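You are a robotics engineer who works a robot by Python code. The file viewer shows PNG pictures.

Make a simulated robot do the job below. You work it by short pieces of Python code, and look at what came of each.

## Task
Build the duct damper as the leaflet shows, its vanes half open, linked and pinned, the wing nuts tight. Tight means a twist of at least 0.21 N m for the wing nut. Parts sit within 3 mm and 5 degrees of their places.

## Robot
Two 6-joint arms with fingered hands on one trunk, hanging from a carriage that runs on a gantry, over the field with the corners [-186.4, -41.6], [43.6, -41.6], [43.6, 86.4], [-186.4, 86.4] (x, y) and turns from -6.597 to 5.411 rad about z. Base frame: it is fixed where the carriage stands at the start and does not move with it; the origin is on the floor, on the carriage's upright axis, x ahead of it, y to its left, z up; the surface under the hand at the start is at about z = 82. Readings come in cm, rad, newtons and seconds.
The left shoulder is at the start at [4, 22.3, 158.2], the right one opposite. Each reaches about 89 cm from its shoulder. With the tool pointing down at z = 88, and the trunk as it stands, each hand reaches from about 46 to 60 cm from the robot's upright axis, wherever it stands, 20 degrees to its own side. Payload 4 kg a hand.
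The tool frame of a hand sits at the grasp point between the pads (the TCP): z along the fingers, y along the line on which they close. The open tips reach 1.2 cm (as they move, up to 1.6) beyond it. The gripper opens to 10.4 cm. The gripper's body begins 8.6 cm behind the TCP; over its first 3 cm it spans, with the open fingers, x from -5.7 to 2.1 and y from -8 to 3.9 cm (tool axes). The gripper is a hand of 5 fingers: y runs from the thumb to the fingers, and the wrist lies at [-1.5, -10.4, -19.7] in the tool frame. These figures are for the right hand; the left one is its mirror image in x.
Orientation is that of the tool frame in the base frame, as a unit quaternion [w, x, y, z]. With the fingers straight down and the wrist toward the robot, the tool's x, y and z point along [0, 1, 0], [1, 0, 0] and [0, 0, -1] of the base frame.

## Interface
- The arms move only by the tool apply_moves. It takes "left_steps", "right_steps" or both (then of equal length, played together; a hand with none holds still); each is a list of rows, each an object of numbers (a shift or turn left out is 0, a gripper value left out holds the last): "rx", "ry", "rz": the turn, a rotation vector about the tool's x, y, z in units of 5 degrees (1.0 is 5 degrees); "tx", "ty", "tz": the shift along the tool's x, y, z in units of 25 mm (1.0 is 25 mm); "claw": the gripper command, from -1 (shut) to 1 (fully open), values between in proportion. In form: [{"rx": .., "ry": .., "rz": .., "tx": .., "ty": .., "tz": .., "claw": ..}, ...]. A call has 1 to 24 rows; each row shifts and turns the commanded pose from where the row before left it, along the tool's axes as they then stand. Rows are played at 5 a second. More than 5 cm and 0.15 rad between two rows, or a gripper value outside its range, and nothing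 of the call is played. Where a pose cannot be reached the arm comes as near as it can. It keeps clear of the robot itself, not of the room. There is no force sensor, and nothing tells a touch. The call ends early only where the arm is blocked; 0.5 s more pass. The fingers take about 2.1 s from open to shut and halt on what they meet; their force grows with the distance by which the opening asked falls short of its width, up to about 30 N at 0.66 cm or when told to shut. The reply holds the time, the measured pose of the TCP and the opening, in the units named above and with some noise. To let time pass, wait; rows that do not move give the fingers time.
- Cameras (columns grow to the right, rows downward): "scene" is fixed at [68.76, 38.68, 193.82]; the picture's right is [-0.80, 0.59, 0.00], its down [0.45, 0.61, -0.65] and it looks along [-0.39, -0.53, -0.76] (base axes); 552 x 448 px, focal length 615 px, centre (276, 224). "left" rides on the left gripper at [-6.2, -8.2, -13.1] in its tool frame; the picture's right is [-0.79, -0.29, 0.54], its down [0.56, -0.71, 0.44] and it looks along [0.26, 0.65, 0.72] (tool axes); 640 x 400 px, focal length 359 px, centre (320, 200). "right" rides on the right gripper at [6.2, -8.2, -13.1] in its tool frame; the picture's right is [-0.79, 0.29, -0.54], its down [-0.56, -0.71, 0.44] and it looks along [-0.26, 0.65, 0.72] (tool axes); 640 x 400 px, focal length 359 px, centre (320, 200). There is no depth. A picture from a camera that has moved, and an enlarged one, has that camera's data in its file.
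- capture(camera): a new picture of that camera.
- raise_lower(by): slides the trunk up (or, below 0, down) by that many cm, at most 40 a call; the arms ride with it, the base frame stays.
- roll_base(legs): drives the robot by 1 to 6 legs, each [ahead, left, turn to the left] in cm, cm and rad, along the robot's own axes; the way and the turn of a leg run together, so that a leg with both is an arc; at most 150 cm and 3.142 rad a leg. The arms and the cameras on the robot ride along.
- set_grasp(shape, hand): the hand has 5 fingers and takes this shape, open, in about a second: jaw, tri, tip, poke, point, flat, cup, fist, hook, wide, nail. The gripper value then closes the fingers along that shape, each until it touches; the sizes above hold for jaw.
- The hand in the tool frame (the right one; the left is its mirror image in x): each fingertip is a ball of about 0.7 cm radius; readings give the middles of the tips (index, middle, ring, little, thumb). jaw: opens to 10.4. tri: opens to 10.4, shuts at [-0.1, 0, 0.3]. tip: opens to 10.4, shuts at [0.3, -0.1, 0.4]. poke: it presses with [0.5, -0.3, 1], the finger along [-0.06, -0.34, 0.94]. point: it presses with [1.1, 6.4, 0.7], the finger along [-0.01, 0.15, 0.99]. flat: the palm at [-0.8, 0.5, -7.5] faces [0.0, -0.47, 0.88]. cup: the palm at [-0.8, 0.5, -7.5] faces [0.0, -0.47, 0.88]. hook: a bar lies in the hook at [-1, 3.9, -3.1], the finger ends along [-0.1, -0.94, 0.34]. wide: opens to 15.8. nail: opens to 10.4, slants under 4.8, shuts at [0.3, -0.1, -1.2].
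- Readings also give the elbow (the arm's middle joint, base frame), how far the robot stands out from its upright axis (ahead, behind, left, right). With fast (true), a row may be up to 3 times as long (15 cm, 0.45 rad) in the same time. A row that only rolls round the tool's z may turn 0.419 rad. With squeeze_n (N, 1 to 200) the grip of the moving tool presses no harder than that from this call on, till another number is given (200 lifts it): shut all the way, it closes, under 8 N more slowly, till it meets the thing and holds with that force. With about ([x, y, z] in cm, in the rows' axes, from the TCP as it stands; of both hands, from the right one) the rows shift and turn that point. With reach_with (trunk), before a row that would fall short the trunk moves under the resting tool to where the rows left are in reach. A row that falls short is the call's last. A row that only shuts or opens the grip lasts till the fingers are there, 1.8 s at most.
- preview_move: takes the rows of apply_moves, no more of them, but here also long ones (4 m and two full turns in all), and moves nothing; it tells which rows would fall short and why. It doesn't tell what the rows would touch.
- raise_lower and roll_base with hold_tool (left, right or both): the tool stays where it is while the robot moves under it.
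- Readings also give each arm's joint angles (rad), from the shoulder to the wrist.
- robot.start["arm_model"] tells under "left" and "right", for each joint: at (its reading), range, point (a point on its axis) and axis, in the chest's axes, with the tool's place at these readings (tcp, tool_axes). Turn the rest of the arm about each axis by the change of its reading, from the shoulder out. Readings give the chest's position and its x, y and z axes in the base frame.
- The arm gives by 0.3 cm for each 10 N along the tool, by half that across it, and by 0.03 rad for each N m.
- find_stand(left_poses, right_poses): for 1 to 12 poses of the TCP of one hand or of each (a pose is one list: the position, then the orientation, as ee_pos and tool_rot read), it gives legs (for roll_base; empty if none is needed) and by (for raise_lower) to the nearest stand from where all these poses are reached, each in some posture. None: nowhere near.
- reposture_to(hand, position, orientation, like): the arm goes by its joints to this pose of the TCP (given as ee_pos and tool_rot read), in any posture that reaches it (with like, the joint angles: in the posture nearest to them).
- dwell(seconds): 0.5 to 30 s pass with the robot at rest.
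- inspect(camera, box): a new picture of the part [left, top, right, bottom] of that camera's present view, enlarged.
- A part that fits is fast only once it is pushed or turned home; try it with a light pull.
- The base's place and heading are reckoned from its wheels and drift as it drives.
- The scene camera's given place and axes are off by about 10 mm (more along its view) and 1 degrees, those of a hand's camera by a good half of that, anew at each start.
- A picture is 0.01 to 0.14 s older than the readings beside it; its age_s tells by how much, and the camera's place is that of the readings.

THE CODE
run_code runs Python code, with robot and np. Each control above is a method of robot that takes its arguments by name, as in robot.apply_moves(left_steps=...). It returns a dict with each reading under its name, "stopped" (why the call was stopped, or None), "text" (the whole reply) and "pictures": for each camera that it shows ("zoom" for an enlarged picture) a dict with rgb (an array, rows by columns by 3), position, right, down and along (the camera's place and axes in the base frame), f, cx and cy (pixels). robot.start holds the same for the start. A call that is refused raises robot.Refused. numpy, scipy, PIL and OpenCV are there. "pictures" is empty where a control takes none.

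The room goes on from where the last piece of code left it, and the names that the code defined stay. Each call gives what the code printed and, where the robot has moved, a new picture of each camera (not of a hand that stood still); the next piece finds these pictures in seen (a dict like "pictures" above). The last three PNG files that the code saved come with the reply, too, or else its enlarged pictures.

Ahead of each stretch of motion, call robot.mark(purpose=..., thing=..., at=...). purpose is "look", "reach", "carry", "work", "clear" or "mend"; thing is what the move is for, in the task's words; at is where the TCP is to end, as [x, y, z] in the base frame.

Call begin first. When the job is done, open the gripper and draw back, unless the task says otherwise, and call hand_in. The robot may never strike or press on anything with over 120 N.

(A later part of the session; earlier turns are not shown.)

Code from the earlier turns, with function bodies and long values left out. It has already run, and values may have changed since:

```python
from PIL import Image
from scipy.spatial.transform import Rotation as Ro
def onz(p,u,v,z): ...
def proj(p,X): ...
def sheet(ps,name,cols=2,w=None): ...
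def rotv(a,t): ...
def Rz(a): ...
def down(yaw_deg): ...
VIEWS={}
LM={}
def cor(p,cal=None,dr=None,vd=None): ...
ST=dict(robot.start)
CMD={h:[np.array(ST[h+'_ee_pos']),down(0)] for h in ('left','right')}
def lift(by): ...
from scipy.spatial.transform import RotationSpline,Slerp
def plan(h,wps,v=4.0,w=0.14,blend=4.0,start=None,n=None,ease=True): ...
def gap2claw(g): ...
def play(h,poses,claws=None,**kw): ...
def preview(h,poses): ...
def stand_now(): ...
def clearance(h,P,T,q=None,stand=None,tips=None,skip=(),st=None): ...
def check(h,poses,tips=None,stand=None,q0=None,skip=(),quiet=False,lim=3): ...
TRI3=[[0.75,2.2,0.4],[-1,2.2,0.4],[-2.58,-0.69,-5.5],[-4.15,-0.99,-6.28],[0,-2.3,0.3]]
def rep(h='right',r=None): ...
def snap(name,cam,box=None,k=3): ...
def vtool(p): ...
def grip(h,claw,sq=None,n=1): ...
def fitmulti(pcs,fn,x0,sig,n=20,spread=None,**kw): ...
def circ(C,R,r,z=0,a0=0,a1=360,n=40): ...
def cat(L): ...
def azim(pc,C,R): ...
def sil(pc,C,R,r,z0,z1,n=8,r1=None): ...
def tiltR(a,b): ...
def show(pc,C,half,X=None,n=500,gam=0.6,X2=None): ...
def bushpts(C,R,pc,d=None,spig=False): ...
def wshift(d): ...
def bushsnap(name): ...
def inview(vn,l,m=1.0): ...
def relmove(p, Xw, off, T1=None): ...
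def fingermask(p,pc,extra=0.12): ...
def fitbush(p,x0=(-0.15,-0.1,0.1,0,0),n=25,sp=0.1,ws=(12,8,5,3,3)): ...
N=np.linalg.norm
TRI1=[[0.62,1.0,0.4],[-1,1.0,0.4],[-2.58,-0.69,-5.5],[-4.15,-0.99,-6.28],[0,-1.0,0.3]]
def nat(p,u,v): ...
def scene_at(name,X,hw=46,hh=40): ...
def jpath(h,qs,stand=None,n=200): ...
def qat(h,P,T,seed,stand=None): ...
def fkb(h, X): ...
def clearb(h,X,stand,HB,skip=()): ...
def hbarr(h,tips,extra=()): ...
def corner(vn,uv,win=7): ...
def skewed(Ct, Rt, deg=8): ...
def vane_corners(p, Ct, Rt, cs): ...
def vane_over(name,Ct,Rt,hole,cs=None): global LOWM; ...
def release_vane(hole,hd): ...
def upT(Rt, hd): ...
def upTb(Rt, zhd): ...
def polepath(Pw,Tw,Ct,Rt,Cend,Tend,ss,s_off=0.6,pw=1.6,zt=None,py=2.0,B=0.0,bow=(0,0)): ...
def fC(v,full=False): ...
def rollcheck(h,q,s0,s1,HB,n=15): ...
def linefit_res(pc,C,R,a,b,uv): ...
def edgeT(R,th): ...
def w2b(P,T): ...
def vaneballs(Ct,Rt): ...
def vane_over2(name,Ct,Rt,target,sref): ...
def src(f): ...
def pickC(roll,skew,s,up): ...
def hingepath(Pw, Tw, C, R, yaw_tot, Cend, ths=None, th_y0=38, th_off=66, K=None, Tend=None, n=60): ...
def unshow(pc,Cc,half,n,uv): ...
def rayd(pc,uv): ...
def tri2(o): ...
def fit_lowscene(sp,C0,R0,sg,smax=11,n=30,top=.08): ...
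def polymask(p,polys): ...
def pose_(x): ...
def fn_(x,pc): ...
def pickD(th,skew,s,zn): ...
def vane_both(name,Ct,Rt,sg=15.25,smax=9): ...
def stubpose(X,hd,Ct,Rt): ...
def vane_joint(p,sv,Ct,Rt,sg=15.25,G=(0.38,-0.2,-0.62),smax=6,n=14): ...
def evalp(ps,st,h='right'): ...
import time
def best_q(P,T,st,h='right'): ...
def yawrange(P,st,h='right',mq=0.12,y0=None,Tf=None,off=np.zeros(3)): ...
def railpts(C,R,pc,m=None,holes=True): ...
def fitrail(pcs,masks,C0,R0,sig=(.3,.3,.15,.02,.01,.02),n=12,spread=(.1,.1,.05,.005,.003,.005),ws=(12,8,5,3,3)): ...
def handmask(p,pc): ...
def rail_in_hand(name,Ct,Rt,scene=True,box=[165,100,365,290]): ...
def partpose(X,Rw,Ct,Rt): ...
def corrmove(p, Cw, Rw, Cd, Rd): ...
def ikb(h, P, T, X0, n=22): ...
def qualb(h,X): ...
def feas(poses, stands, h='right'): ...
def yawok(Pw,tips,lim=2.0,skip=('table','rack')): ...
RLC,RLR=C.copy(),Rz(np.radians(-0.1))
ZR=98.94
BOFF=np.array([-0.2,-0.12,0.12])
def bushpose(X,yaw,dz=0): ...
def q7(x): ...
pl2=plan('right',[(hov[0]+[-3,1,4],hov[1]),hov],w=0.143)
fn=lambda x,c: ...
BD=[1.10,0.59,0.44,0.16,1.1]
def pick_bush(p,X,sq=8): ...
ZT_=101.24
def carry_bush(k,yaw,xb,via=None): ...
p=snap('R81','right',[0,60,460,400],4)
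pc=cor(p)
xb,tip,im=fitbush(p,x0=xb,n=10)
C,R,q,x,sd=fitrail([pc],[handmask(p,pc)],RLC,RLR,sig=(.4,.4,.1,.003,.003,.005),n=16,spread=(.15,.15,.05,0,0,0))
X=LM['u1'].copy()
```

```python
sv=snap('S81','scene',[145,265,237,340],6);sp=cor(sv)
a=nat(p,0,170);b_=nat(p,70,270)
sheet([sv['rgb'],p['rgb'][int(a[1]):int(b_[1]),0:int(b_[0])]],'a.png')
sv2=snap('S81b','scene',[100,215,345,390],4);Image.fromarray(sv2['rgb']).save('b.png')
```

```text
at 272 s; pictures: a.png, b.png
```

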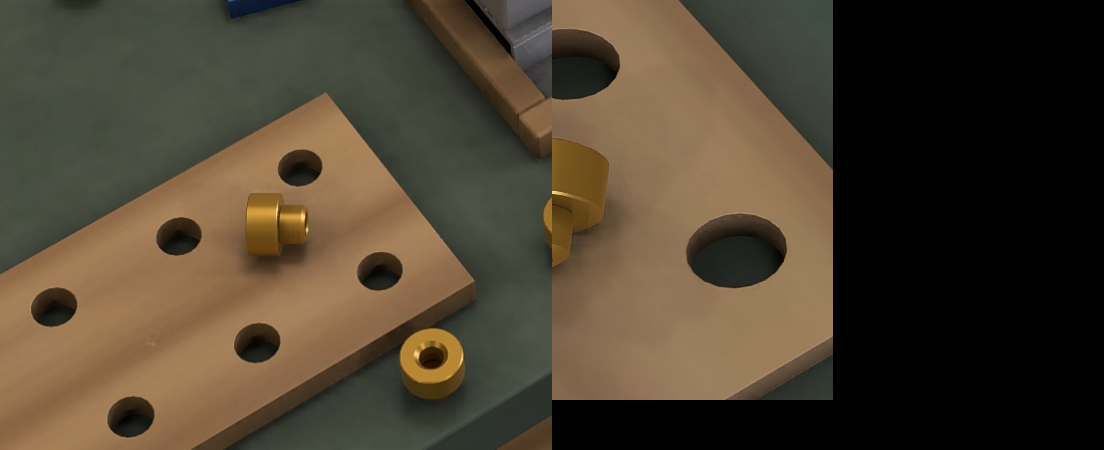

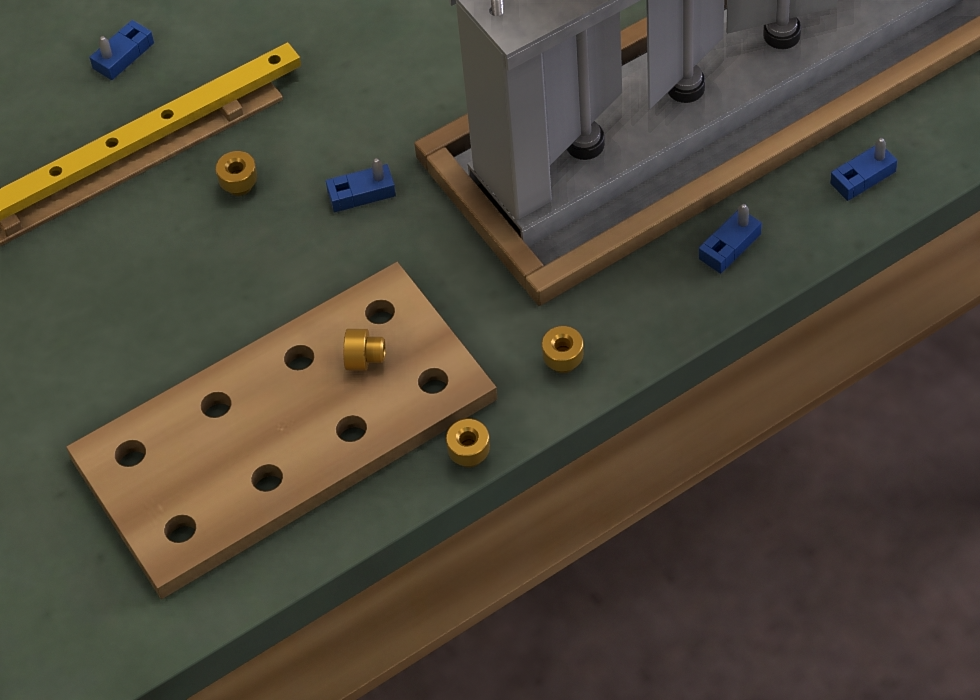

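```python
def axR(a):
    a=np.array(a,float);a/=N(a);z=-a;x=np.cross([0,0,1.],z) if abs(z[2])<0.9 else np.array([1.,0,0])-z*z[0];x/=N(x);return np.c_[x,np.cross(z,x),z]
def lyingpts(C,R,pc):
    # C: centre of the flange's top face, R z: out of that face
    d=R.T@(pc['position']-C);a=azim(pc,C,R);L=sil(pc,C,R,1.1,-0.05,-1.05,8)+sil(pc,C,R,0.68,-1.2,-1.8,5)
    L+=[circ(C,R,1.09,0,*((0,360) if d[2]>0 else (a-85,a+85)),30),circ(C,R,1.1,-1.1,*((0,360) if d[2]<-1.1 else (a-85,a+85)),30),circ(C,R,0.62,-1.9,*((0,360) if d[2]<-1.9 else (a-85,a+85)),20)]
    if d[2]>0.5: L+=[circ(C,R,0.59,0,n=20)]
    if d[2]<-2.5: L+=[circ(C,R,0.44,-1.9,n=16)]
    return cat(L)
sp=cor(VIEWS['S81']);X0=onz(sp,265,224,84.27)
def lpose(x):
    a=np.array([np.cos(x[2]),np.sin(x[2]),0]);return np.r_[x[:2],84.27]-a*0.55,axR(a)
x,q,sd=fitmulti([sp],lambda x,c:lyingpts(*lpose(x),c),[X0[0],X0[1],np.radians(143)],[.3,.3,.3],n=20,spread=[.1,.1,.1],ws=(6,4,3,3),gmin=0.006)
print(q,x[:2],np.degrees(x[2]));LB=(np.r_[x[:2],84.27],np.array([np.cos(x[2]),np.sin(x[2]),0]))
Image.fromarray(show(sp,LB[0],2.5,lyingpts(*lpose(x),sp)[0],400)).save('a.png')
def Tax(a,beta,sg,y):
    # tool orientation with the bush axis a at angle beta from tool z, toward sg*x; y = pinch axis
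    a=np.array(a,float);y=np.array(y,float);n=np.cross(y,a);b_=np.radians(beta)*sg
    z=a*np.cos(b_)-n*np.sin(b_);return np.c_[np.cross(y,z),y,z]
hdv=lambda d:np.array([np.cos(np.radians(d)),np.sin(np.radians(d)),0])
ah=np.degrees(x[2]);PICK={};PLACE={}
for sg in (1,-1):
    for beta in (90,75,60):
        PICK[sg,beta]=(LB[0],Tax(LB[1],beta,sg,hdv(ah-90*sg)))
        for k in (1,4):
            for zh in range(-160,1,20):
                PLACE[sg,beta,k,zh]=(np.r_[LM['u%d'%k][:2],102.5],Tax([0,0,-1],beta,sg,hdv(zh+90*sg)))
print(PICK[1,75][1].round(2),PLACE[1,75,1,-80][1].round(2))
```

```text
0.8278688524590164 [ 40.16 -29.07] 144.73266228371708
[[-0.79  0.58 -0.21]
 [ 0.56  0.82  0.15]
 [ 0.26  0.   -0.97]] [[-0.04  0.98  0.17]
 [ 0.25  0.17 -0.95]
 [-0.97  0.   -0.26]]
at 272 s; pictures: a.png
```

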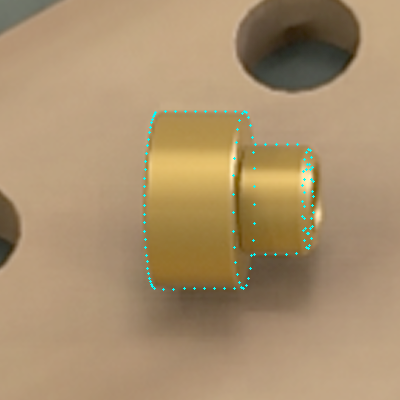

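```python
def feas2(poses,stands,h='right',seeds=((0,.4,1.4,-.6,-1,2),(0,.4,1.4,1,-1,-1),(0,.3,1.2,-1.7,-1,.6),(0,.3,1.2,1.7,-1,0),(0,.3,1.2,0,-1,0))):
    Pp=np.array([a for a,b_ in poses]);Tp=np.array([b_ for a,b_ in poses]);P=[];T=[]
    for x,y,hd,z in stands:
        Rb=Rz(hd);P.append((Pp-[x,y,z])@Rb);T.append(Rb.T@Tp)
    P=np.concatenate(P);T=np.concatenate(T);Qb=np.full(len(P),-9.);Xb=np.zeros((len(P),6))
    for sd_ in seeds:
        m=Qb<-5
        if not m.any(): break
        X,e=ikb(h,P[m],T[m],np.tile(np.array(sd_,float),(m.sum(),1)));Qq=np.where((e<0.05)&(X[:,4]<0),qualb(h,X),-9)
        Qb[m]=Qq;Xb[m]=X
    return Qb.reshape(len(stands),-1),Xb.reshape(len(stands),-1,6)
kp=list(PICK);kl=[k for k in PLACE if k[1] in (75,90) and k[2]==1]
stands=[(x,y,hd,z) for x in (-10,5,20,35) for y in (10,25,40) for hd in (0,-0.4,-0.8,-1.2,-1.6) for z in (132,140,148)]
t0=time.time();Qp,Xp=feas2([PICK[k] for k in kp],stands);Ql,Xl=feas2([PLACE[k] for k in kl],stands);print(time.time()-t0)
for i,k in enumerate(kp):
    js=[j for j,l in enumerate(kl) if l[:2]==k]
    if not js: print(k,'pick best',Qp[:,i].max().round(2));continue
    sc=np.minimum(Qp[:,i][:,None],Ql[:,js]);o=np.dstack(np.unravel_index(np.argsort(-sc.ravel())[:4],sc.shape))[0]
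    print(k,[(stands[a],kl[js[b_]][3],round(sc[a,b_],2),'dq %.1f'%np.abs(Xp[a,i]-Xl[a,js[b_]]).max()) for a,b_ in o])
```

```text
8.166141033172607
(1, 90) [((20, 25, -0.4, 140), -120, np.float64(0.52), 'dq 2.7'), ((-10, 25, 0, 132), -100, np.float64(0.51), 'dq 2.3'), ((-10, 25, 0, 132), -120, np.float64(0.49), 'dq 2.4'), ((20, 25, -0.4, 132), -140, np.float64(0.48), 'dq 2.7')]
(1, 75) [((5, 25, 0, 140), -120, np.float64(0.41), 'dq 2.3'), ((-10, 10, 0, 140), -60, np.float64(0.36), 'dq 2.4'), ((35, 25, -0.4, 148), -160, np.float64(0.34), 'dq 2.5'), ((35, 25, -0.4, 148), -140, np.float64(0.33), 'dq 2.6')]
(1, 60) pick best 0.7
(-1, 90) [((35, 40, -0.4, 148), -80, np.float64(0.61), 'dq 4.1'), ((35, 40, -0.4, 140), -80, np.float64(0.44), 'dq 4.2'), ((5, 40, 0, 140), -60, np.float64(0.4), 'dq 4.3'), ((5, 25, 0, 148), -60, np.float64(0.4), 'dq 4.6')]
(-1, 75) [((35, 40, -0.4, 148), -80, np.float64(0.37), 'dq 4.2'), ((35, 25, -0.4, 148), -80, np.float64(0.37), 'dq 4.4'), ((35, 40, -0.4, 148), -100, np.float64(0.33), 'dq 4.3'), ((35, 40, -0.4, 140), -80, np.float64(0.25), 'dq 4.0')]
(-1, 60) pick best 0.43
at 272 s; pictures: none, as the robot has not moved
```

```python
TIP=[[0.7,2.2,0.4],[-1.05,-0.45,-4.7],[-2.6,-0.7,-5.55],[-4.2,-0.95,-6.2],[0.05,-2.3,0.26]]
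TPO=np.array([0.33,-0.1,0.33])
PICK={};PLACE={}
for beta in (55,62,69,76):
    T=Tax(LB[1],beta,1,hdv(ah-90))@rotv([0,0,1],np.radians(9));PICK[beta]=(LB[0]-T@TPO,T)
    print(beta,clearance('right',*w2b(*PICK[beta]),tips=TIP)[:4])
    for k in (1,2,3,4):
        for zh in range(-160,-50,20):
            T=Tax([0,0,-1],beta,1,hdv(zh+90))@rotv([0,0,1],np.radians(9));PLACE[beta,k,zh]=(np.r_[LM['u%d'%k][:2],102.5]-T@TPO,T)
kp=list(PICK);kl=list(PLACE)
stands=[(6.8,23.8,-0.2,z) for z in (136,140,144,148)]+[(x,y,hd,z) for x in (0,12,24) for y in (10,18,26) for hd in (0.1,-0.15,-0.4) for z in (138,143,148)]
Qp,Xp=feas2([PICK[k] for k in kp],stands);Ql,Xl=feas2([PLACE[k] for k in kl],stands)
print(Qp[:4].round(2))
for i,k in enumerate(kp):
    js=[j for j,l in enumerate(kl) if l[0]==k]
    sc=np.minimum(Qp[:,i][:,None],Ql[:,js])
    for nm,S_ in (('here',sc[:4]),('any',sc)):
        o=np.dstack(np.unravel_index(np.argsort(-S_.ravel())[:3],S_.shape))[0]
        print(k,nm,[(stands[a],kl[js[b_]][1:],round(float(sc[a,b_]),2)) for a,b_ in o])
```

```text
55 [(0.3, 'rack', 'f3'), (1.5, 'table', 'f3'), (6.2, 'toprail', 'cam'), (6.3, 'postR', 'cam')]
62 [(0.3, 'rack', 'tip0'), (1.5, 'table', 'tip0'), (4.6, 'toprail', 'cam'), (4.7, 'postR', 'cam')]
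69 [(0.3, 'rack', 'tip0'), (1.5, 'table', 'tip0'), (3.0, 'toprail', 'cam'), (3.1, 'postR', 'cam')]
76 [(0.3, 'rack', 'tip0'), (1.4, 'toprail', 'cam'), (1.5, 'postR', 'cam'), (1.5, 'table', 'tip0')]
[[-9.    0.2   0.35  0.46]
 [-9.   -9.    0.26  0.5 ]
 [-9.   -9.   -9.    0.25]
 [-9.   -9.   -9.   -9.  ]]
55 here [((6.8, 23.8, -0.2, 136), (1, -160), -9.0), ((6.8, 23.8, -0.2, 136), (1, -140), -9.0), ((6.8, 23.8, -0.2, 136), (1, -120), -9.0)]
55 any [((12, 18, -0.15, 143), (1, -120), 0.33), ((12, 18, -0.15, 143), (1, -140), 0.32), ((12, 18, -0.15, 143), (2, -140), 0.32)]
62 here [((6.8, 23.8, -0.2, 136), (1, -140), 0.2), ((6.8, 23.8, -0.2, 136), (1, -120), 0.2), ((6.8, 23.8, -0.2, 136), (1, -100), 0.2)]
62 any [((12, 18, -0.15, 143), (1, -120), 0.39), ((12, 18, -0.15, 143), (1, -140), 0.34), ((24, 18, -0.4, 148), (2, -140), 0.34)]
69 here [((6.8, 23.8, -0.2, 136), (1, -120), 0.35), ((6.8, 23.8, -0.2, 136), (1, -100), 0.34), ((6.8, 23.8, -0.2, 136), (2, -120), 0.32)]
69 any [((0, 18, 0.1, 143), (1, -120), 0.4), ((0, 18, -0.15, 138), (1, -100), 0.38), ((24, 18, -0.4, 148), (2, -140), 0.37)]
76 here [((6.8, 23.8, -0.2, 140), (1, -120), 0.46), ((6.8, 23.8, -0.2, 136), (1, -120), 0.46), ((6.8, 23.8, -0.2, 140), (2, -120), 0.45)]
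76 any [((12, 26, -0.15, 143), (1, -120), 0.48), ((6.8, 23.8, -0.2, 140), (1, -120), 0.46), ((24, 26, -0.4, 143), (1, -140), 0.46)]
at 272 s; pictures: none, as the robot has not moved
```

```python
BOFF=np.array([-0.2,-0.12,-0.32])
def goto_bush(l,yaw,wps=(),dz=-16):
    robot.mark(purpose='reach',thing='brass bush',at=[round(float(a),1) for a in LM[l]-[0,0,0.3]])
    hov=w2b(*bushpose(LM[l],yaw,4.0-dz))
    pl=plan('right',list(wps)+[hov],blend=4);check('right',pl,tips=TRI3,lim=3);txt=preview('right',pl)
    s=stand_now();q_=qat('right',*hov,check('right',pl,tips=TRI3,quiet=True))
    rc=rollcheck('right',q_,s,(s[0],s[1],s[2],s[3]+dz-3.8),hbarr('right',TRI3),8);print(rc)
    if not txt.startswith('every') or rc[:-2].min()<1.2: print(txt);return None
    play('right',pl,[gap2claw(3.8)]*len(pl));lift(dz);rep()
    p=snap('R'+l,'right',[150,150,420,400],4);pc=cor(p)
    fn=lambda x,c:bushpts(x[:3],np.eye(3),c)
    x,q,sd=fitmulti([pc],fn,LM[l],[.5,.5,.001],n=20,spread=[.2,.2,0],masks=[fingermask(p,pc)],gmin=0.006);print(q,x,x-LM[l])
    Image.fromarray(show(pc,x-[0,0,.5],2.5,fn(x,pc)[0],300)).save('a.png');return p,x,q
P0,T0=CMD['right']
o=goto_bush('y2',-80,[(P0+[5,-2,0.6],T0)])
```

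```text
rows 7 ikerr 0.00 maxdq 0.16 qend [ 0.2   0.45  0.    0.98 -0.18 -0.94  1.25] min|q6| 0.94 margin 0.67(j1) [(2.0, 'shaft1', 'tip4', 0)]
[11.9 11.  10.3  9.6  7.4  4.7  2.2  0.7]
right t 276.7 P [ 39.41 -44.05  87.86] dP [-0.16  0.03  0.27] dR [ 0.11 -0.31 -0.66] gap 3.66 q [ 0.19  0.46  0.    1.   -0.17 -0.95  1.26]
0.8352941176470589 [ 39.27 -43.69  83.91] [-0.04  0.15 -0.  ]
at 277 s; pictures: scene, right, left, a.png
```

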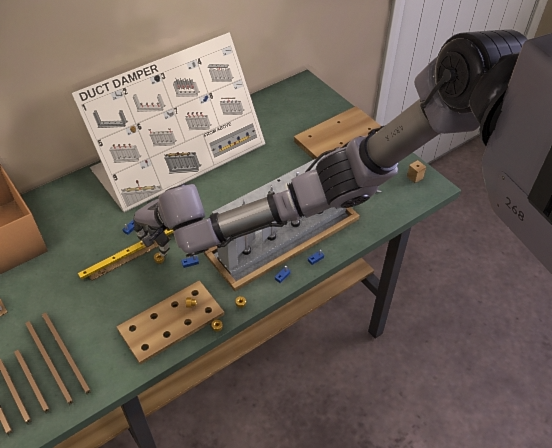

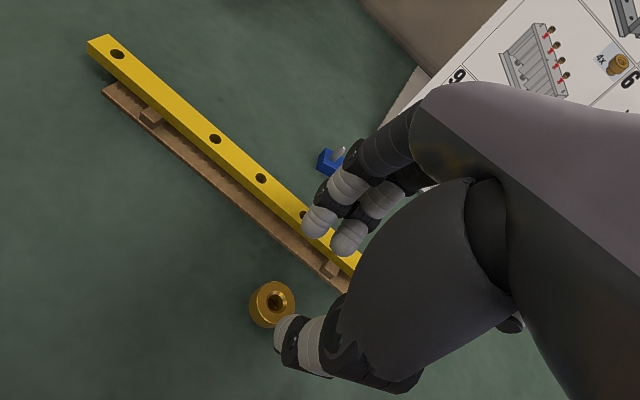

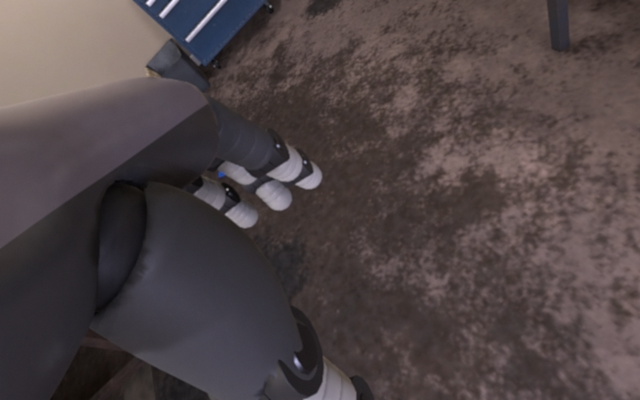

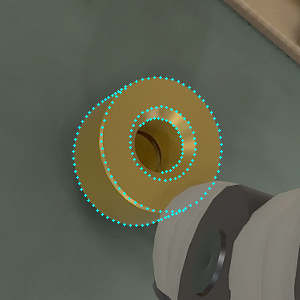

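```python
p,x,q=o
pick_bush(p,x,sq=10)
p=bushsnap('R82');xb0,tip,im0=fitbush(p,x0=(-0.25,-0.1,-0.3,0,0),n=15)
robot.mark(purpose='carry',thing='brass bush',at=[15.6,-33.4,99.9])
lift(16);rep();print(ST['right_fingertips'])
p=bushsnap('R83');xb,tip,im=fitbush(p,x0=xb0,n=15);sheet([im0,im],'a.png')
```

```text
right t 279.6 P [ 39.57 -43.9   83.61] dP [-0.12  0.07  0.29] dR [ 0.11 -0.25 -0.59] gap 1.41 q [ 0.28  0.41  0.    0.74 -0.27 -0.78  1.32]
[[0.71, 1.26, 0.38], [-1.02, 1.47, 0.41], [-2.64, -0.66, -6.0], [-4.25, -1.04, -6.55], [0.04, -1.51, 0.33]]
bush in tool [-0.42 -0.08 -0.3 ] tilt [2.3  2.15] q 0.29 sd [0.02 0.02 0.04] [0.73 0.44] tip [-0.35 -0.15  1.55]
right t 282.1 P [ 39.44 -43.82  99.54] dP [-0.25  0.14  0.23] dR [ 0.09 -0.26 -0.64] gap 1.4 q [ 0.28  0.41  0.    0.76 -0.27 -0.78  1.32]
[[0.71, 1.26, 0.38], [-1.05, 1.49, 0.33], [-2.7, -0.45, -6.65], [-4.3, -0.69, -7.1], [0.04, -1.51, 0.33]]
bush in tool [-0.43  0.01 -0.24] tilt [1.33 2.24] q 0.31 sd [0.02 0.02 0.04] [0.7  0.39] tip [-0.36 -0.04  1.61]
at 282 s; pictures: scene, right, left, a.png
```

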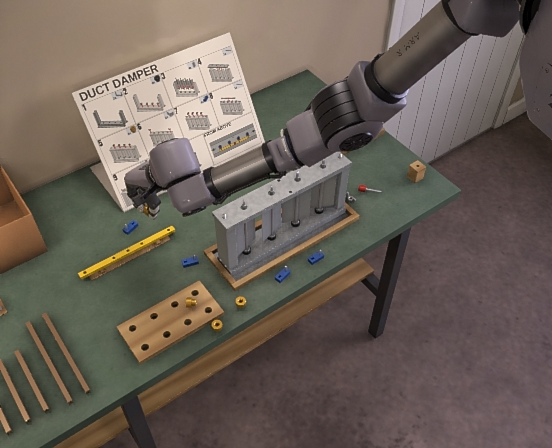

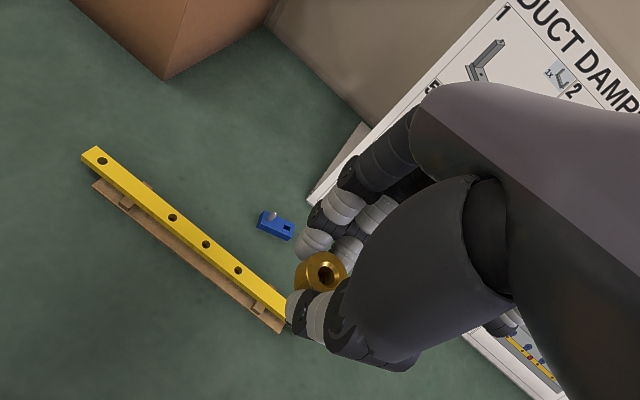

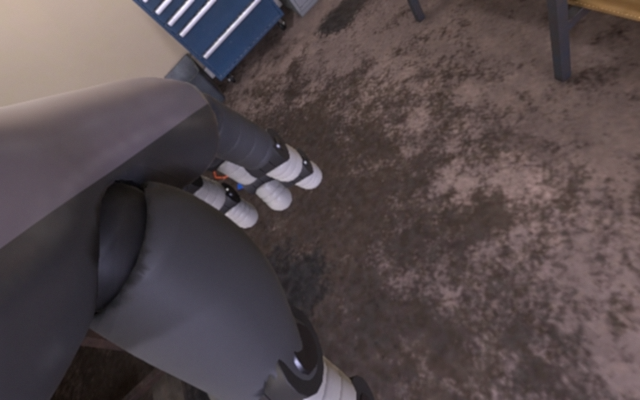

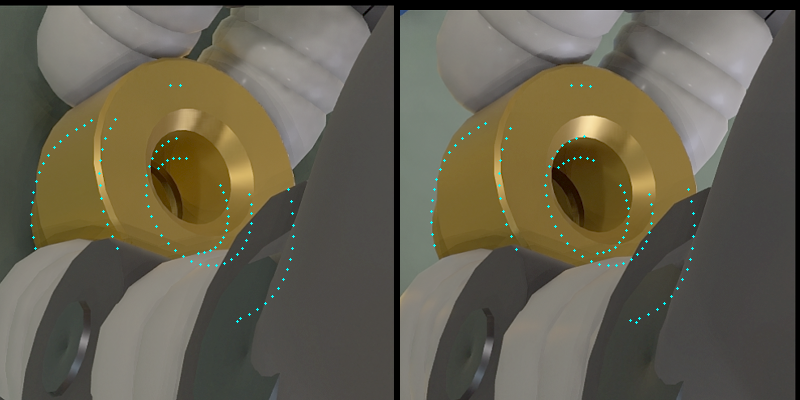

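```python
def thumbmask(p,pc):
    P,Tt=vtool(p);t=P+Tt@p['tips'][4]
    B=[(t,0.76)]+[(t+Tt@np.array([0.05,-0.6,-1.0])*k,0.82+0.045*k) for k in (0.7,1.4,2,3,4,5)]
    def m(uv):
        d=pc['along']+np.outer((uv[:,0]-pc['cx'])/pc['f'],pc['right'])+np.outer((uv[:,1]-pc['cy'])/pc['f'],pc['down']);d/=np.linalg.norm(d,axis=1,keepdims=True)
        o=np.zeros(len(uv),bool)
        for c,r in B: o|=np.linalg.norm(np.cross(c-pc['position'],d),axis=1)<r
        return o
    return m
def fitbush(p,x0=(-0.25,-0.05,-0.3,0,0),n=25,sp=0.12,ws=(20,12,8,5,3,3)):
    pc=cor(p);P,Tt=vtool(p);F=np.diag([1,-1,-1.])
    fn=lambda x,pc:bushpts(P+Tt@x[:3],Tt@tiltR(*x[3:5])@F,pc);mk=thumbmask(p,pc)
    x,q,sd=fitmulti([pc],fn,x0,[.3,.3,.2,.2,.2],n=n,spread=[sp,sp,.08,sp*.4,sp*.4],masks=[mk],gmin=0.004,ws=ws)
    X=fn(x,pc)[0];tip=x[:3]+tiltR(*x[3:5])@[0,0,1.9]
    print('bush in tool',x[:3],'tilt',np.degrees(x[3:]),'q %.2f'%q,'sd',sd[:3],np.degrees(sd[3:]),'tip',tip)
    return x,tip,show(pc,P+Tt@[-0.25,0,-0.2],1.8,X[~mk(proj(pc,X))],400)
xb0,tip,im0=fitbush(VIEWS['R82']);xb,tip,im=fitbush(VIEWS['R83']);_,_,im2=fitbush(VIEWS['R80'],x0=(-0.25,-0.05,0.1,0,0));sheet([im0,im,im2],'a.png',cols=3)
```

```text
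bush in tool [-0.34  0.18 -0.31] tilt [0.92 0.43] q 0.68 sd [0.02 0.02 0.03] [0.47 0.34] tip [-0.33  0.14  1.59]
bush in tool [-0.38  0.19 -0.27] tilt [0.34 0.51] q 0.68 sd [0.01 0.02 0.03] [0.43 0.29] tip [-0.36  0.18  1.63]
bush in tool [-0.29 -0.02  0.14] tilt [-0.01  0.14] q 0.66 sd [0.01 0.02 0.03] [0.49 0.33] tip [-0.29 -0.02  2.04]
at 282 s; pictures: a.png
```

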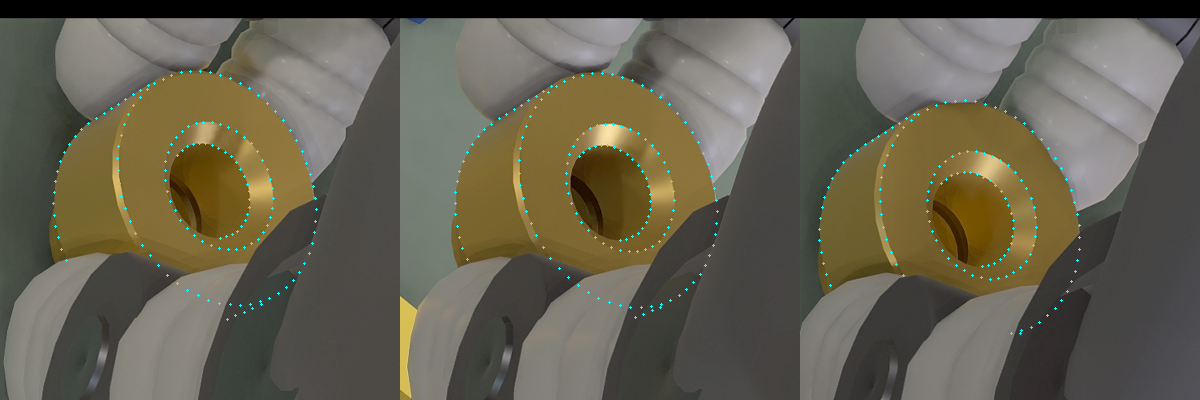

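```python
P0,T0=CMD['right']
def over_tang(name,k,xb):
    p=snap(name,'right',[0,60,460,400],4);pc=cor(p);P,Tt=vtool(p)
    xb,tip,im=fitbush(p,x0=xb,n=8,sp=0.06)
    C,R,q,x,sd=fitrail([pc],[handmask(p,pc)],RLC,RLR,sig=(.4,.4,.06,.002,.002,.004),n=16,spread=(.15,.15,0,0,0,0));print('rail q %.2f'%q,x[:3],np.degrees(x[3:]),sd[:3])
    X=LM['u%d'%k]+x[:3];X[2]=ZT_+x[2];d=X-(P+Tt@tip);print('tip to tang',d,'axis',(Tt@tiltR(*xb[3:])@[0,0,1]).round(3).tolist())
    sheet([show(pc,X+[2.5,0,0],6,railpts(C,R,pc)[0],600,X2=np.array([X])),im],'a.png');return p,xb,d
if carry_bush(2,-90,xb,via=[(P0+[-4,2,4.3],T0)]): p,xb,d=over_tang('R84',2,xb)
```

```text
rows 9 ikerr 0.00 maxdq 0.26 qend [-0.66  0.57  0.    1.73 -0.22 -1.1   1.84] min|q6| 0.86 margin 0.49(j1) [(0.9, 'shaft2', 'tip1', 8), (2.7, 'shaft1', 'tip4', 5)]
right t 284.5 P [ 15.77 -32.98 103.36] dP [-0.28  0.37  0.09] dR [ 0.18 -0.19 -0.28] gap 1.4 q [-0.67  0.57  0.    1.74 -0.22 -1.11  1.85]
bush in tool [-0.4   0.25 -0.26] tilt [1.48 0.39] q 0.69 sd [0.02 0.03 0.05] [0.64 0.45] tip [-0.39  0.2   1.64]
rail q 0.29 [-0.06  0.1   0.01] [-0.01 -0.02  0.19] [0.01 0.01 0.01]
tip to tang [ 0.23 -0.27 -0.48] axis [0.01, 0.029, -1.0]
at 284 s; pictures: scene, right, a.png
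```

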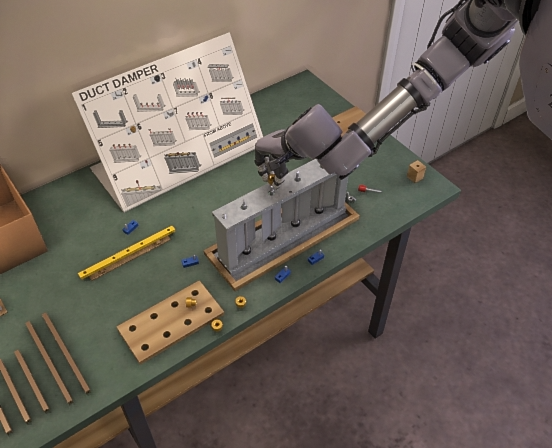

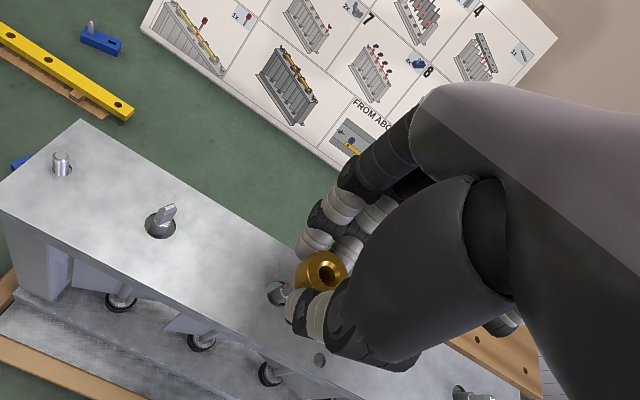

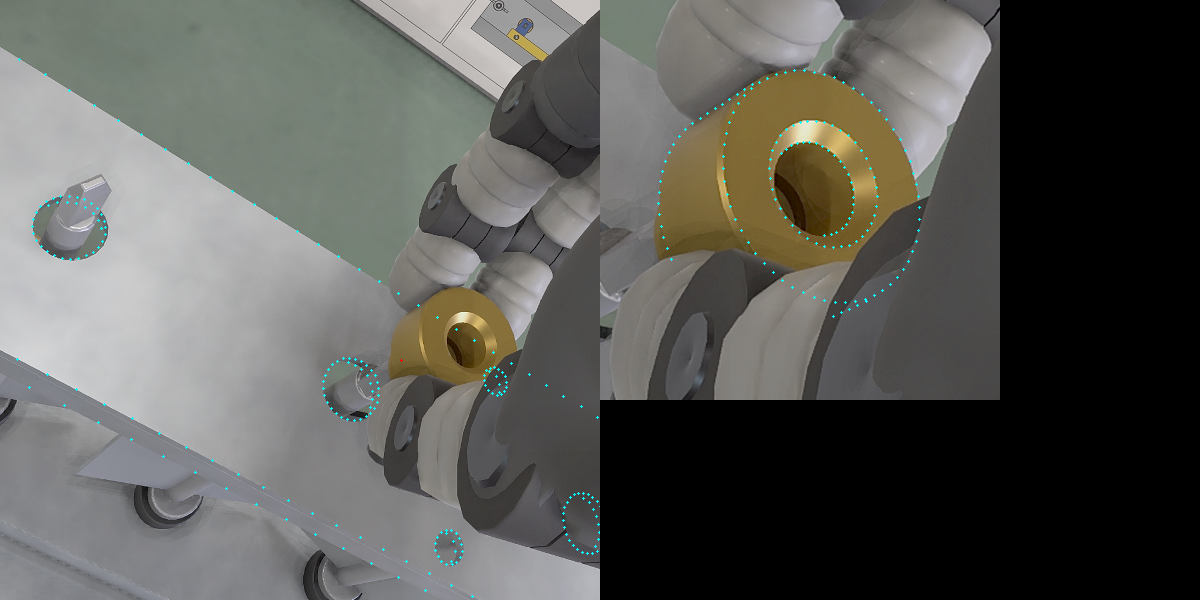

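```python
def thread_bush(p,xb,d,k,name):
    P,Tt=vtool(p);P0,T0=CMD['right'];dd=wshift(d);tot=P[2]-(ZR+1.25+0.08)
    zs=[d[2]+0.3,d[2]-0.15,d[2]-0.7,d[2]-1.4,-tot+0.55,-tot+0.2,-tot]
    play('right',[(P0+[dd[0],dd[1],z],T0) for z in zs]);rep();print(ST['right_fingertips'])
    p=snap(name,'right',[150,150,420,400],4);pc=cor(p);P,Tt=vtool(p)
    xb,tip,im=fitbush(p,x0=xb,n=8,sp=0.06);print('bush top rel hole',P+Tt@xb[:3]-LM['u%d'%k])
    sv=scene_at(name+'s',LM['u%d'%k]+[0,0,1],46,38);sheet([im,show(cor(sv),LM['u%d'%k]+[0,0,1],3,None,400)],'a.png');return p,xb
sv=scene_at('R84s',LM['u2']+[0,0,3],46,38);sp=cor(sv);P,Tt=vtool(p);Cb=P+Tt@xb[:3]+[0.06,-0.1,0]
Image.fromarray(show(sp,LM['u2']+[0,0,3],3,np.r_[bushpts(Cb,np.eye(3),sp)[0],circ(Cb,np.eye(3),0.62,-1.9)[0]],500,X2=np.array([np.r_[LM['u2'][:2],ZT_]]))).save('b.png')
p,xb=thread_bush(p,xb,d,2,'R85')
```

```text
right t 286.3 P [ 16.16 -33.3  100.41] dP [-0.12  0.32  0.24] dR [ 0.15 -0.34 -0.24] gap 0.91 q [-0.59  0.5   0.    1.61 -0.27 -1.03  1.81]
[[0.54, 0.71, 0.19], [-0.99, 0.95, 0.24], [-2.71, -0.51, -6.47], [-4.28, -0.7, -6.96], [0.05, -0.56, 0.14]]
bush in tool [-0.46  0.36 -0.13] tilt [-3.4   4.93] q 0.28 sd [0.05 0.07 0.11] [1.53 0.71] tip [-0.3   0.47  1.76]
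bush top rel hole [ 0.03 -0.14  1.62]
at 290 s; pictures: scene, right, b.png, a.png
```

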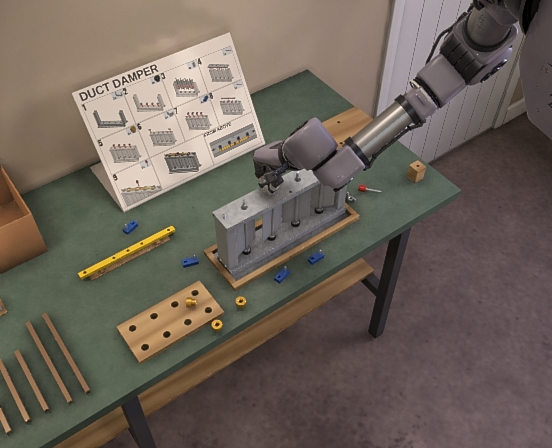

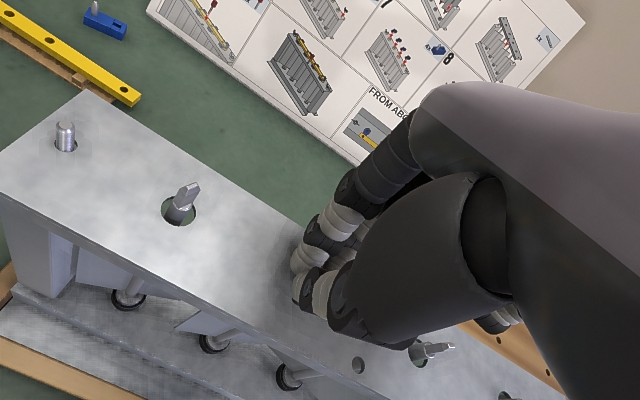

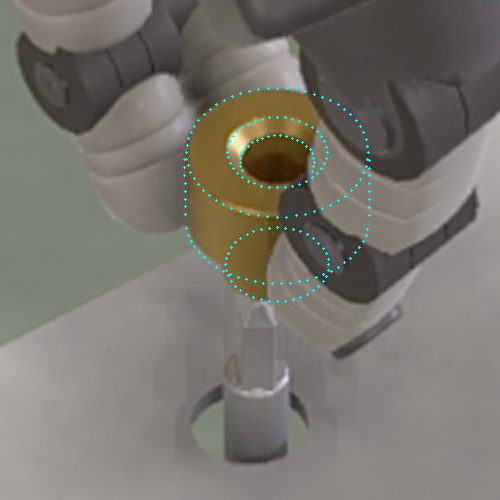

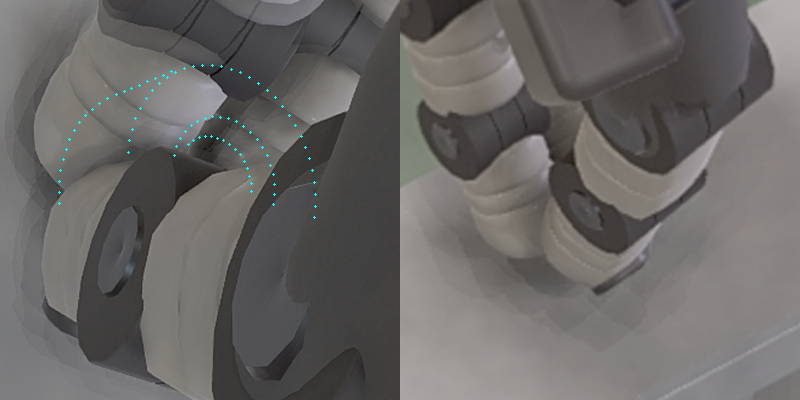

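```python
full=snap('S85','scene',None,3);Image.fromarray(full['rgb']).save('a.png')
ph=snap('R85f','right',None,2);Image.fromarray(ph['rgb']).save('b.png')
```

```text
at 290 s; pictures: a.png, b.png
```

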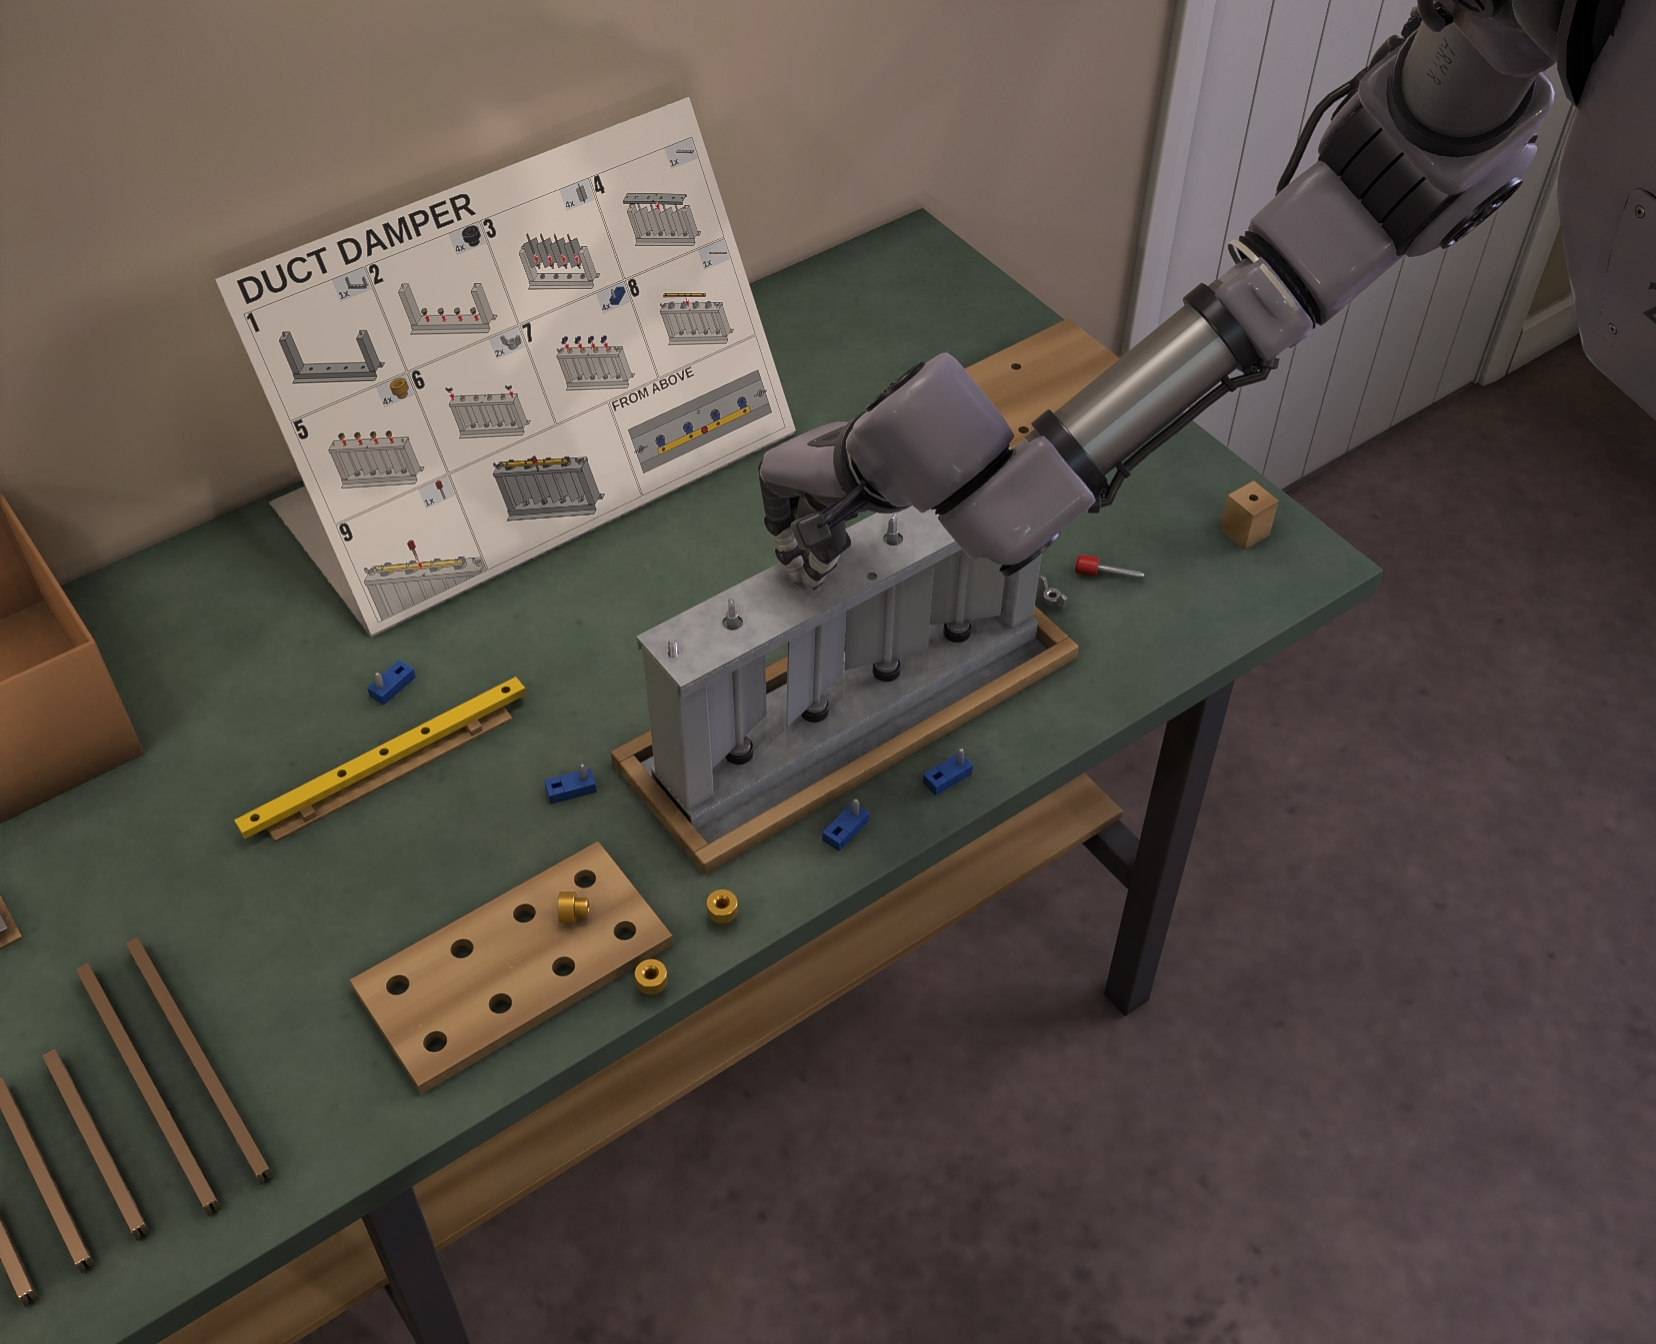

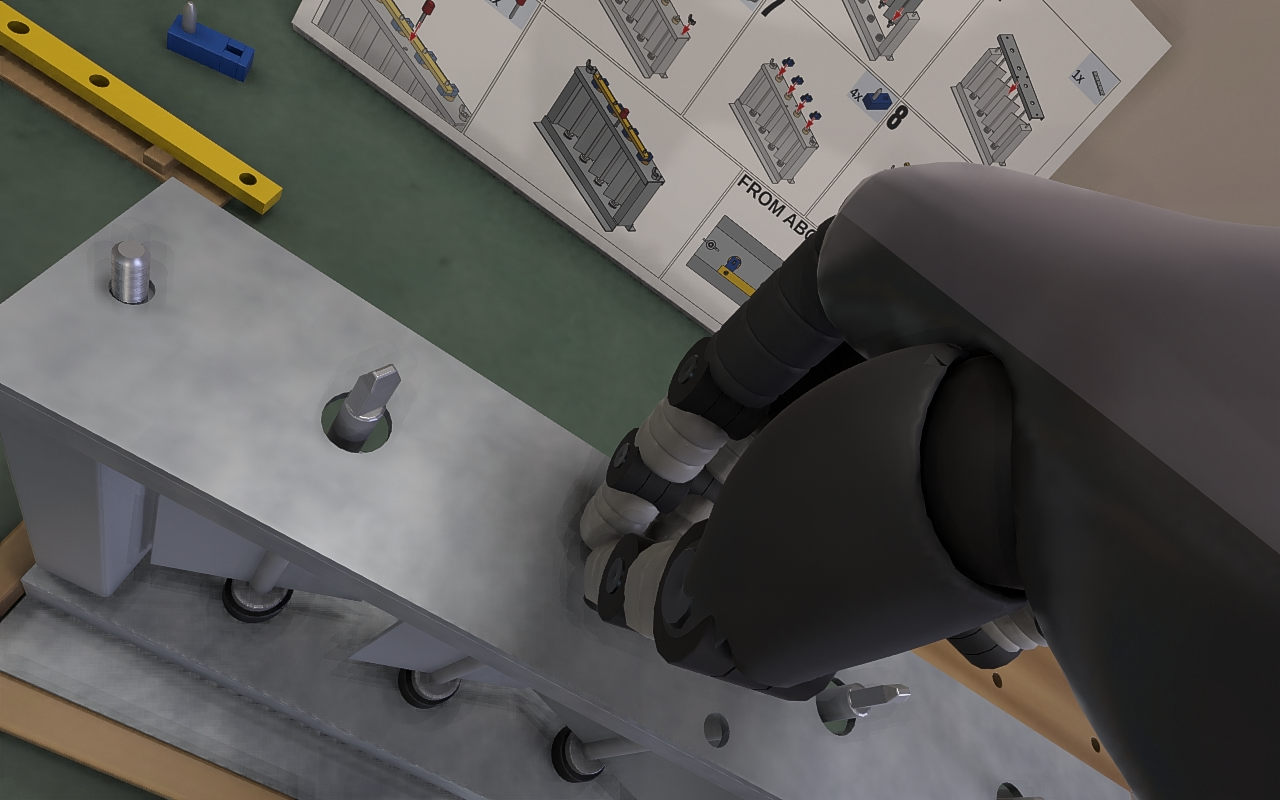

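```python
P0,T0=CMD['right']
robot.mark(purpose='mend',thing='brass bush',at=[round(float(a),1) for a in P0+[0,0,4.5]])
grip('right',gap2claw(2.6))
play('right',plan('right',[(P0+[0,0,4.5],T0)],v=2.0),None);rep()
ph=snap('R86','right',None,2);Image.fromarray(ph['rgb']).save('b.png')
sv=snap('S86','scene',[190,110,400,270],4);Image.fromarray(sv['rgb']).save('a.png')
```

```text
right t 291.8 P [ 16.18 -33.31 104.85] dP [-0.1   0.32  0.17] dR [ 0.16 -0.28 -0.3 ] gap 2.45 q [-0.69  0.61  0.    1.79 -0.19 -1.14  1.86]
at 292 s; pictures: scene, right, b.png, a.png
```

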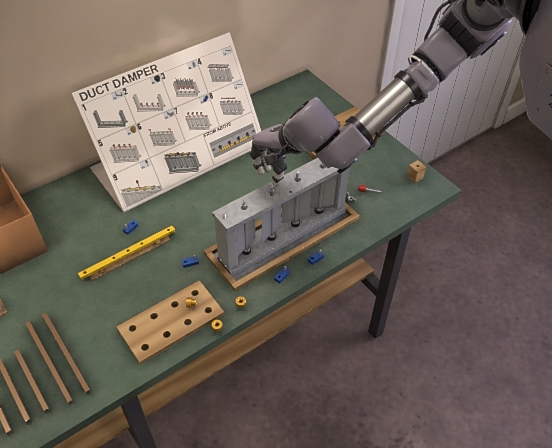

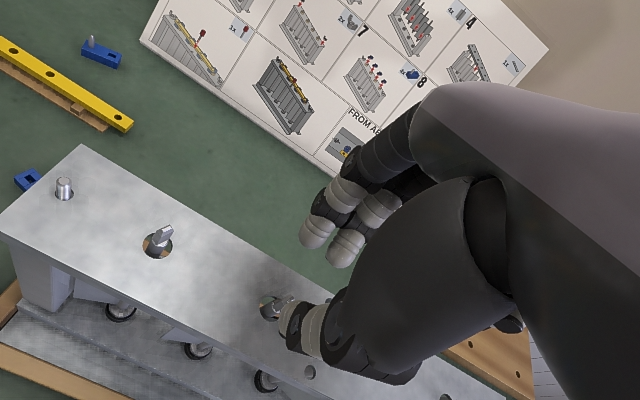

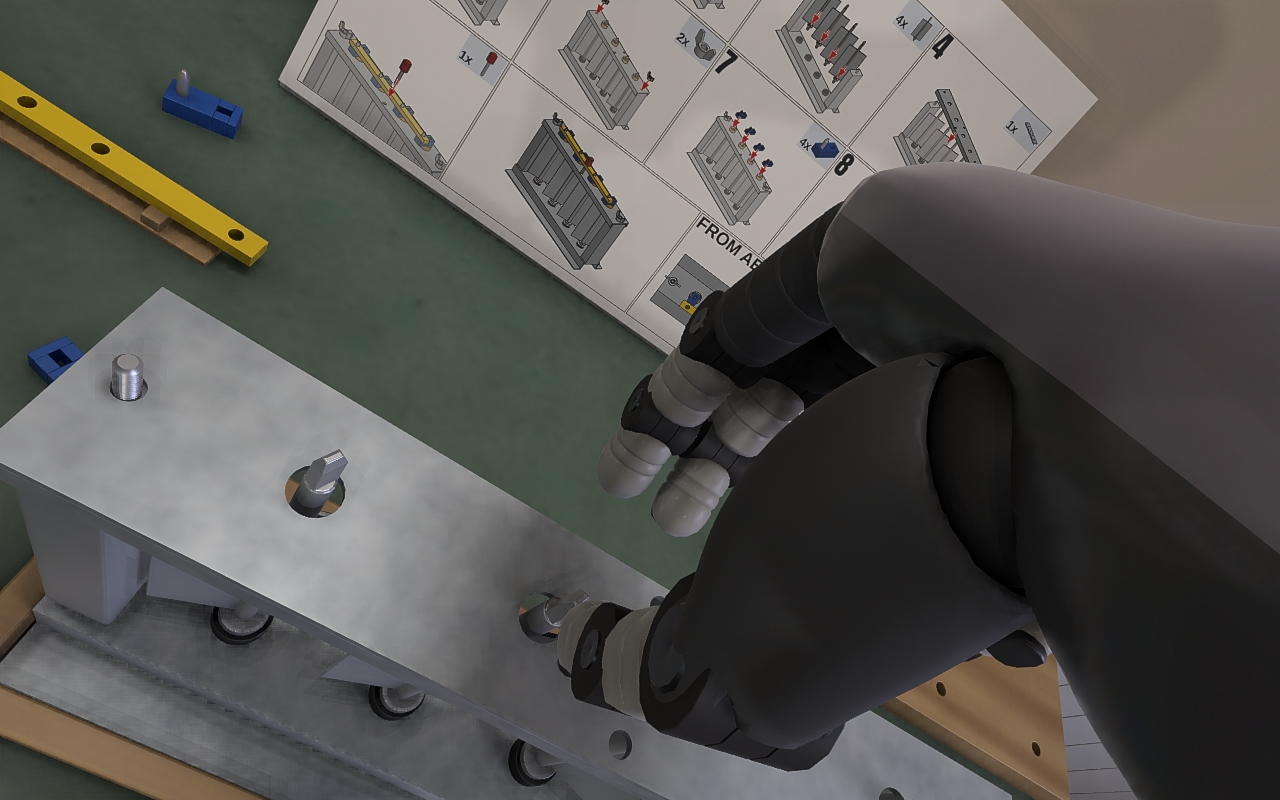

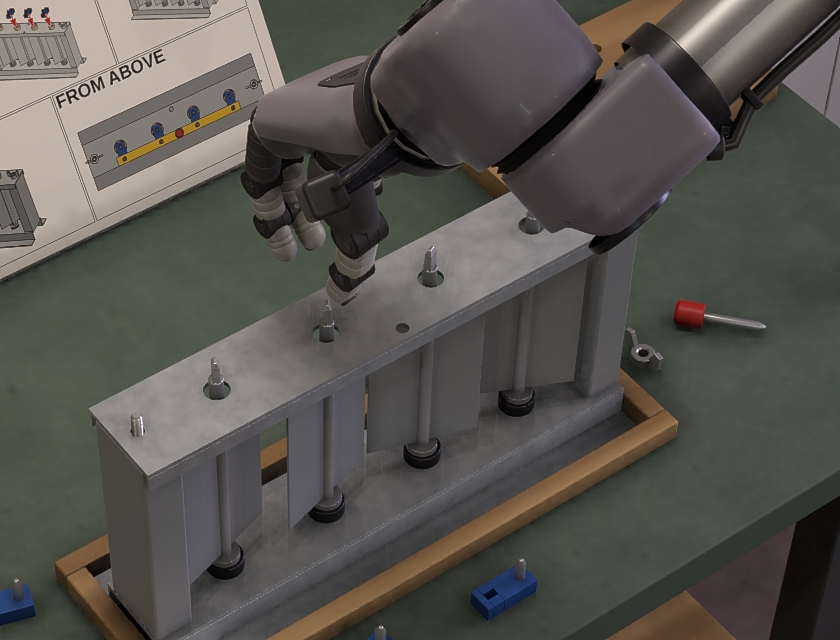

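```python
BOFF=np.array([-0.05,-0.1,-0.3])
P0,T0=CMD['right']
print(clearance('right',*w2b(*bushpose(LM['y3'],5)),tips=TRI3)[:4])
o=goto_bush('y3',5,[(P0+[8,6,0.5],down(-60))])
full=snap('S87','scene',[130,60,470,300],3);Image.fromarray(full['rgb']).save('b.png')
```

```text
[(0.5, 'table', 'tip0'), (0.6, 'rack', 'tip1'), (2.5, 'toprail', 'wrist'), (3.2, 'postR', 'wrist')]
rows 14 ikerr 0.00 maxdq 0.21 qend [-0.24  0.44  0.    1.7   0.61 -0.83 -0.31] min|q6| 0.73 margin 0.48(j1) [(2.6, 'shaft2', 'tip1', 0), (2.9, 'shaft1', 'tip0', 1)]
[11.6 10.6 10.   9.5  7.9  5.2  2.5  0.4]
right t 297.6 P [ 38.36 -21.28  88.1 ] dP [-0.04  0.1   0.49] dR [-0.19 -0.57 -0.31] gap 3.73 q [-0.25  0.44  0.    1.72  0.6  -0.82 -0.29]
0.8705882352941177 [ 38.14 -21.19  83.91] [-0.08  0.08 -0.  ]
at 298 s; pictures: scene, right, left, a.png, b.png
```

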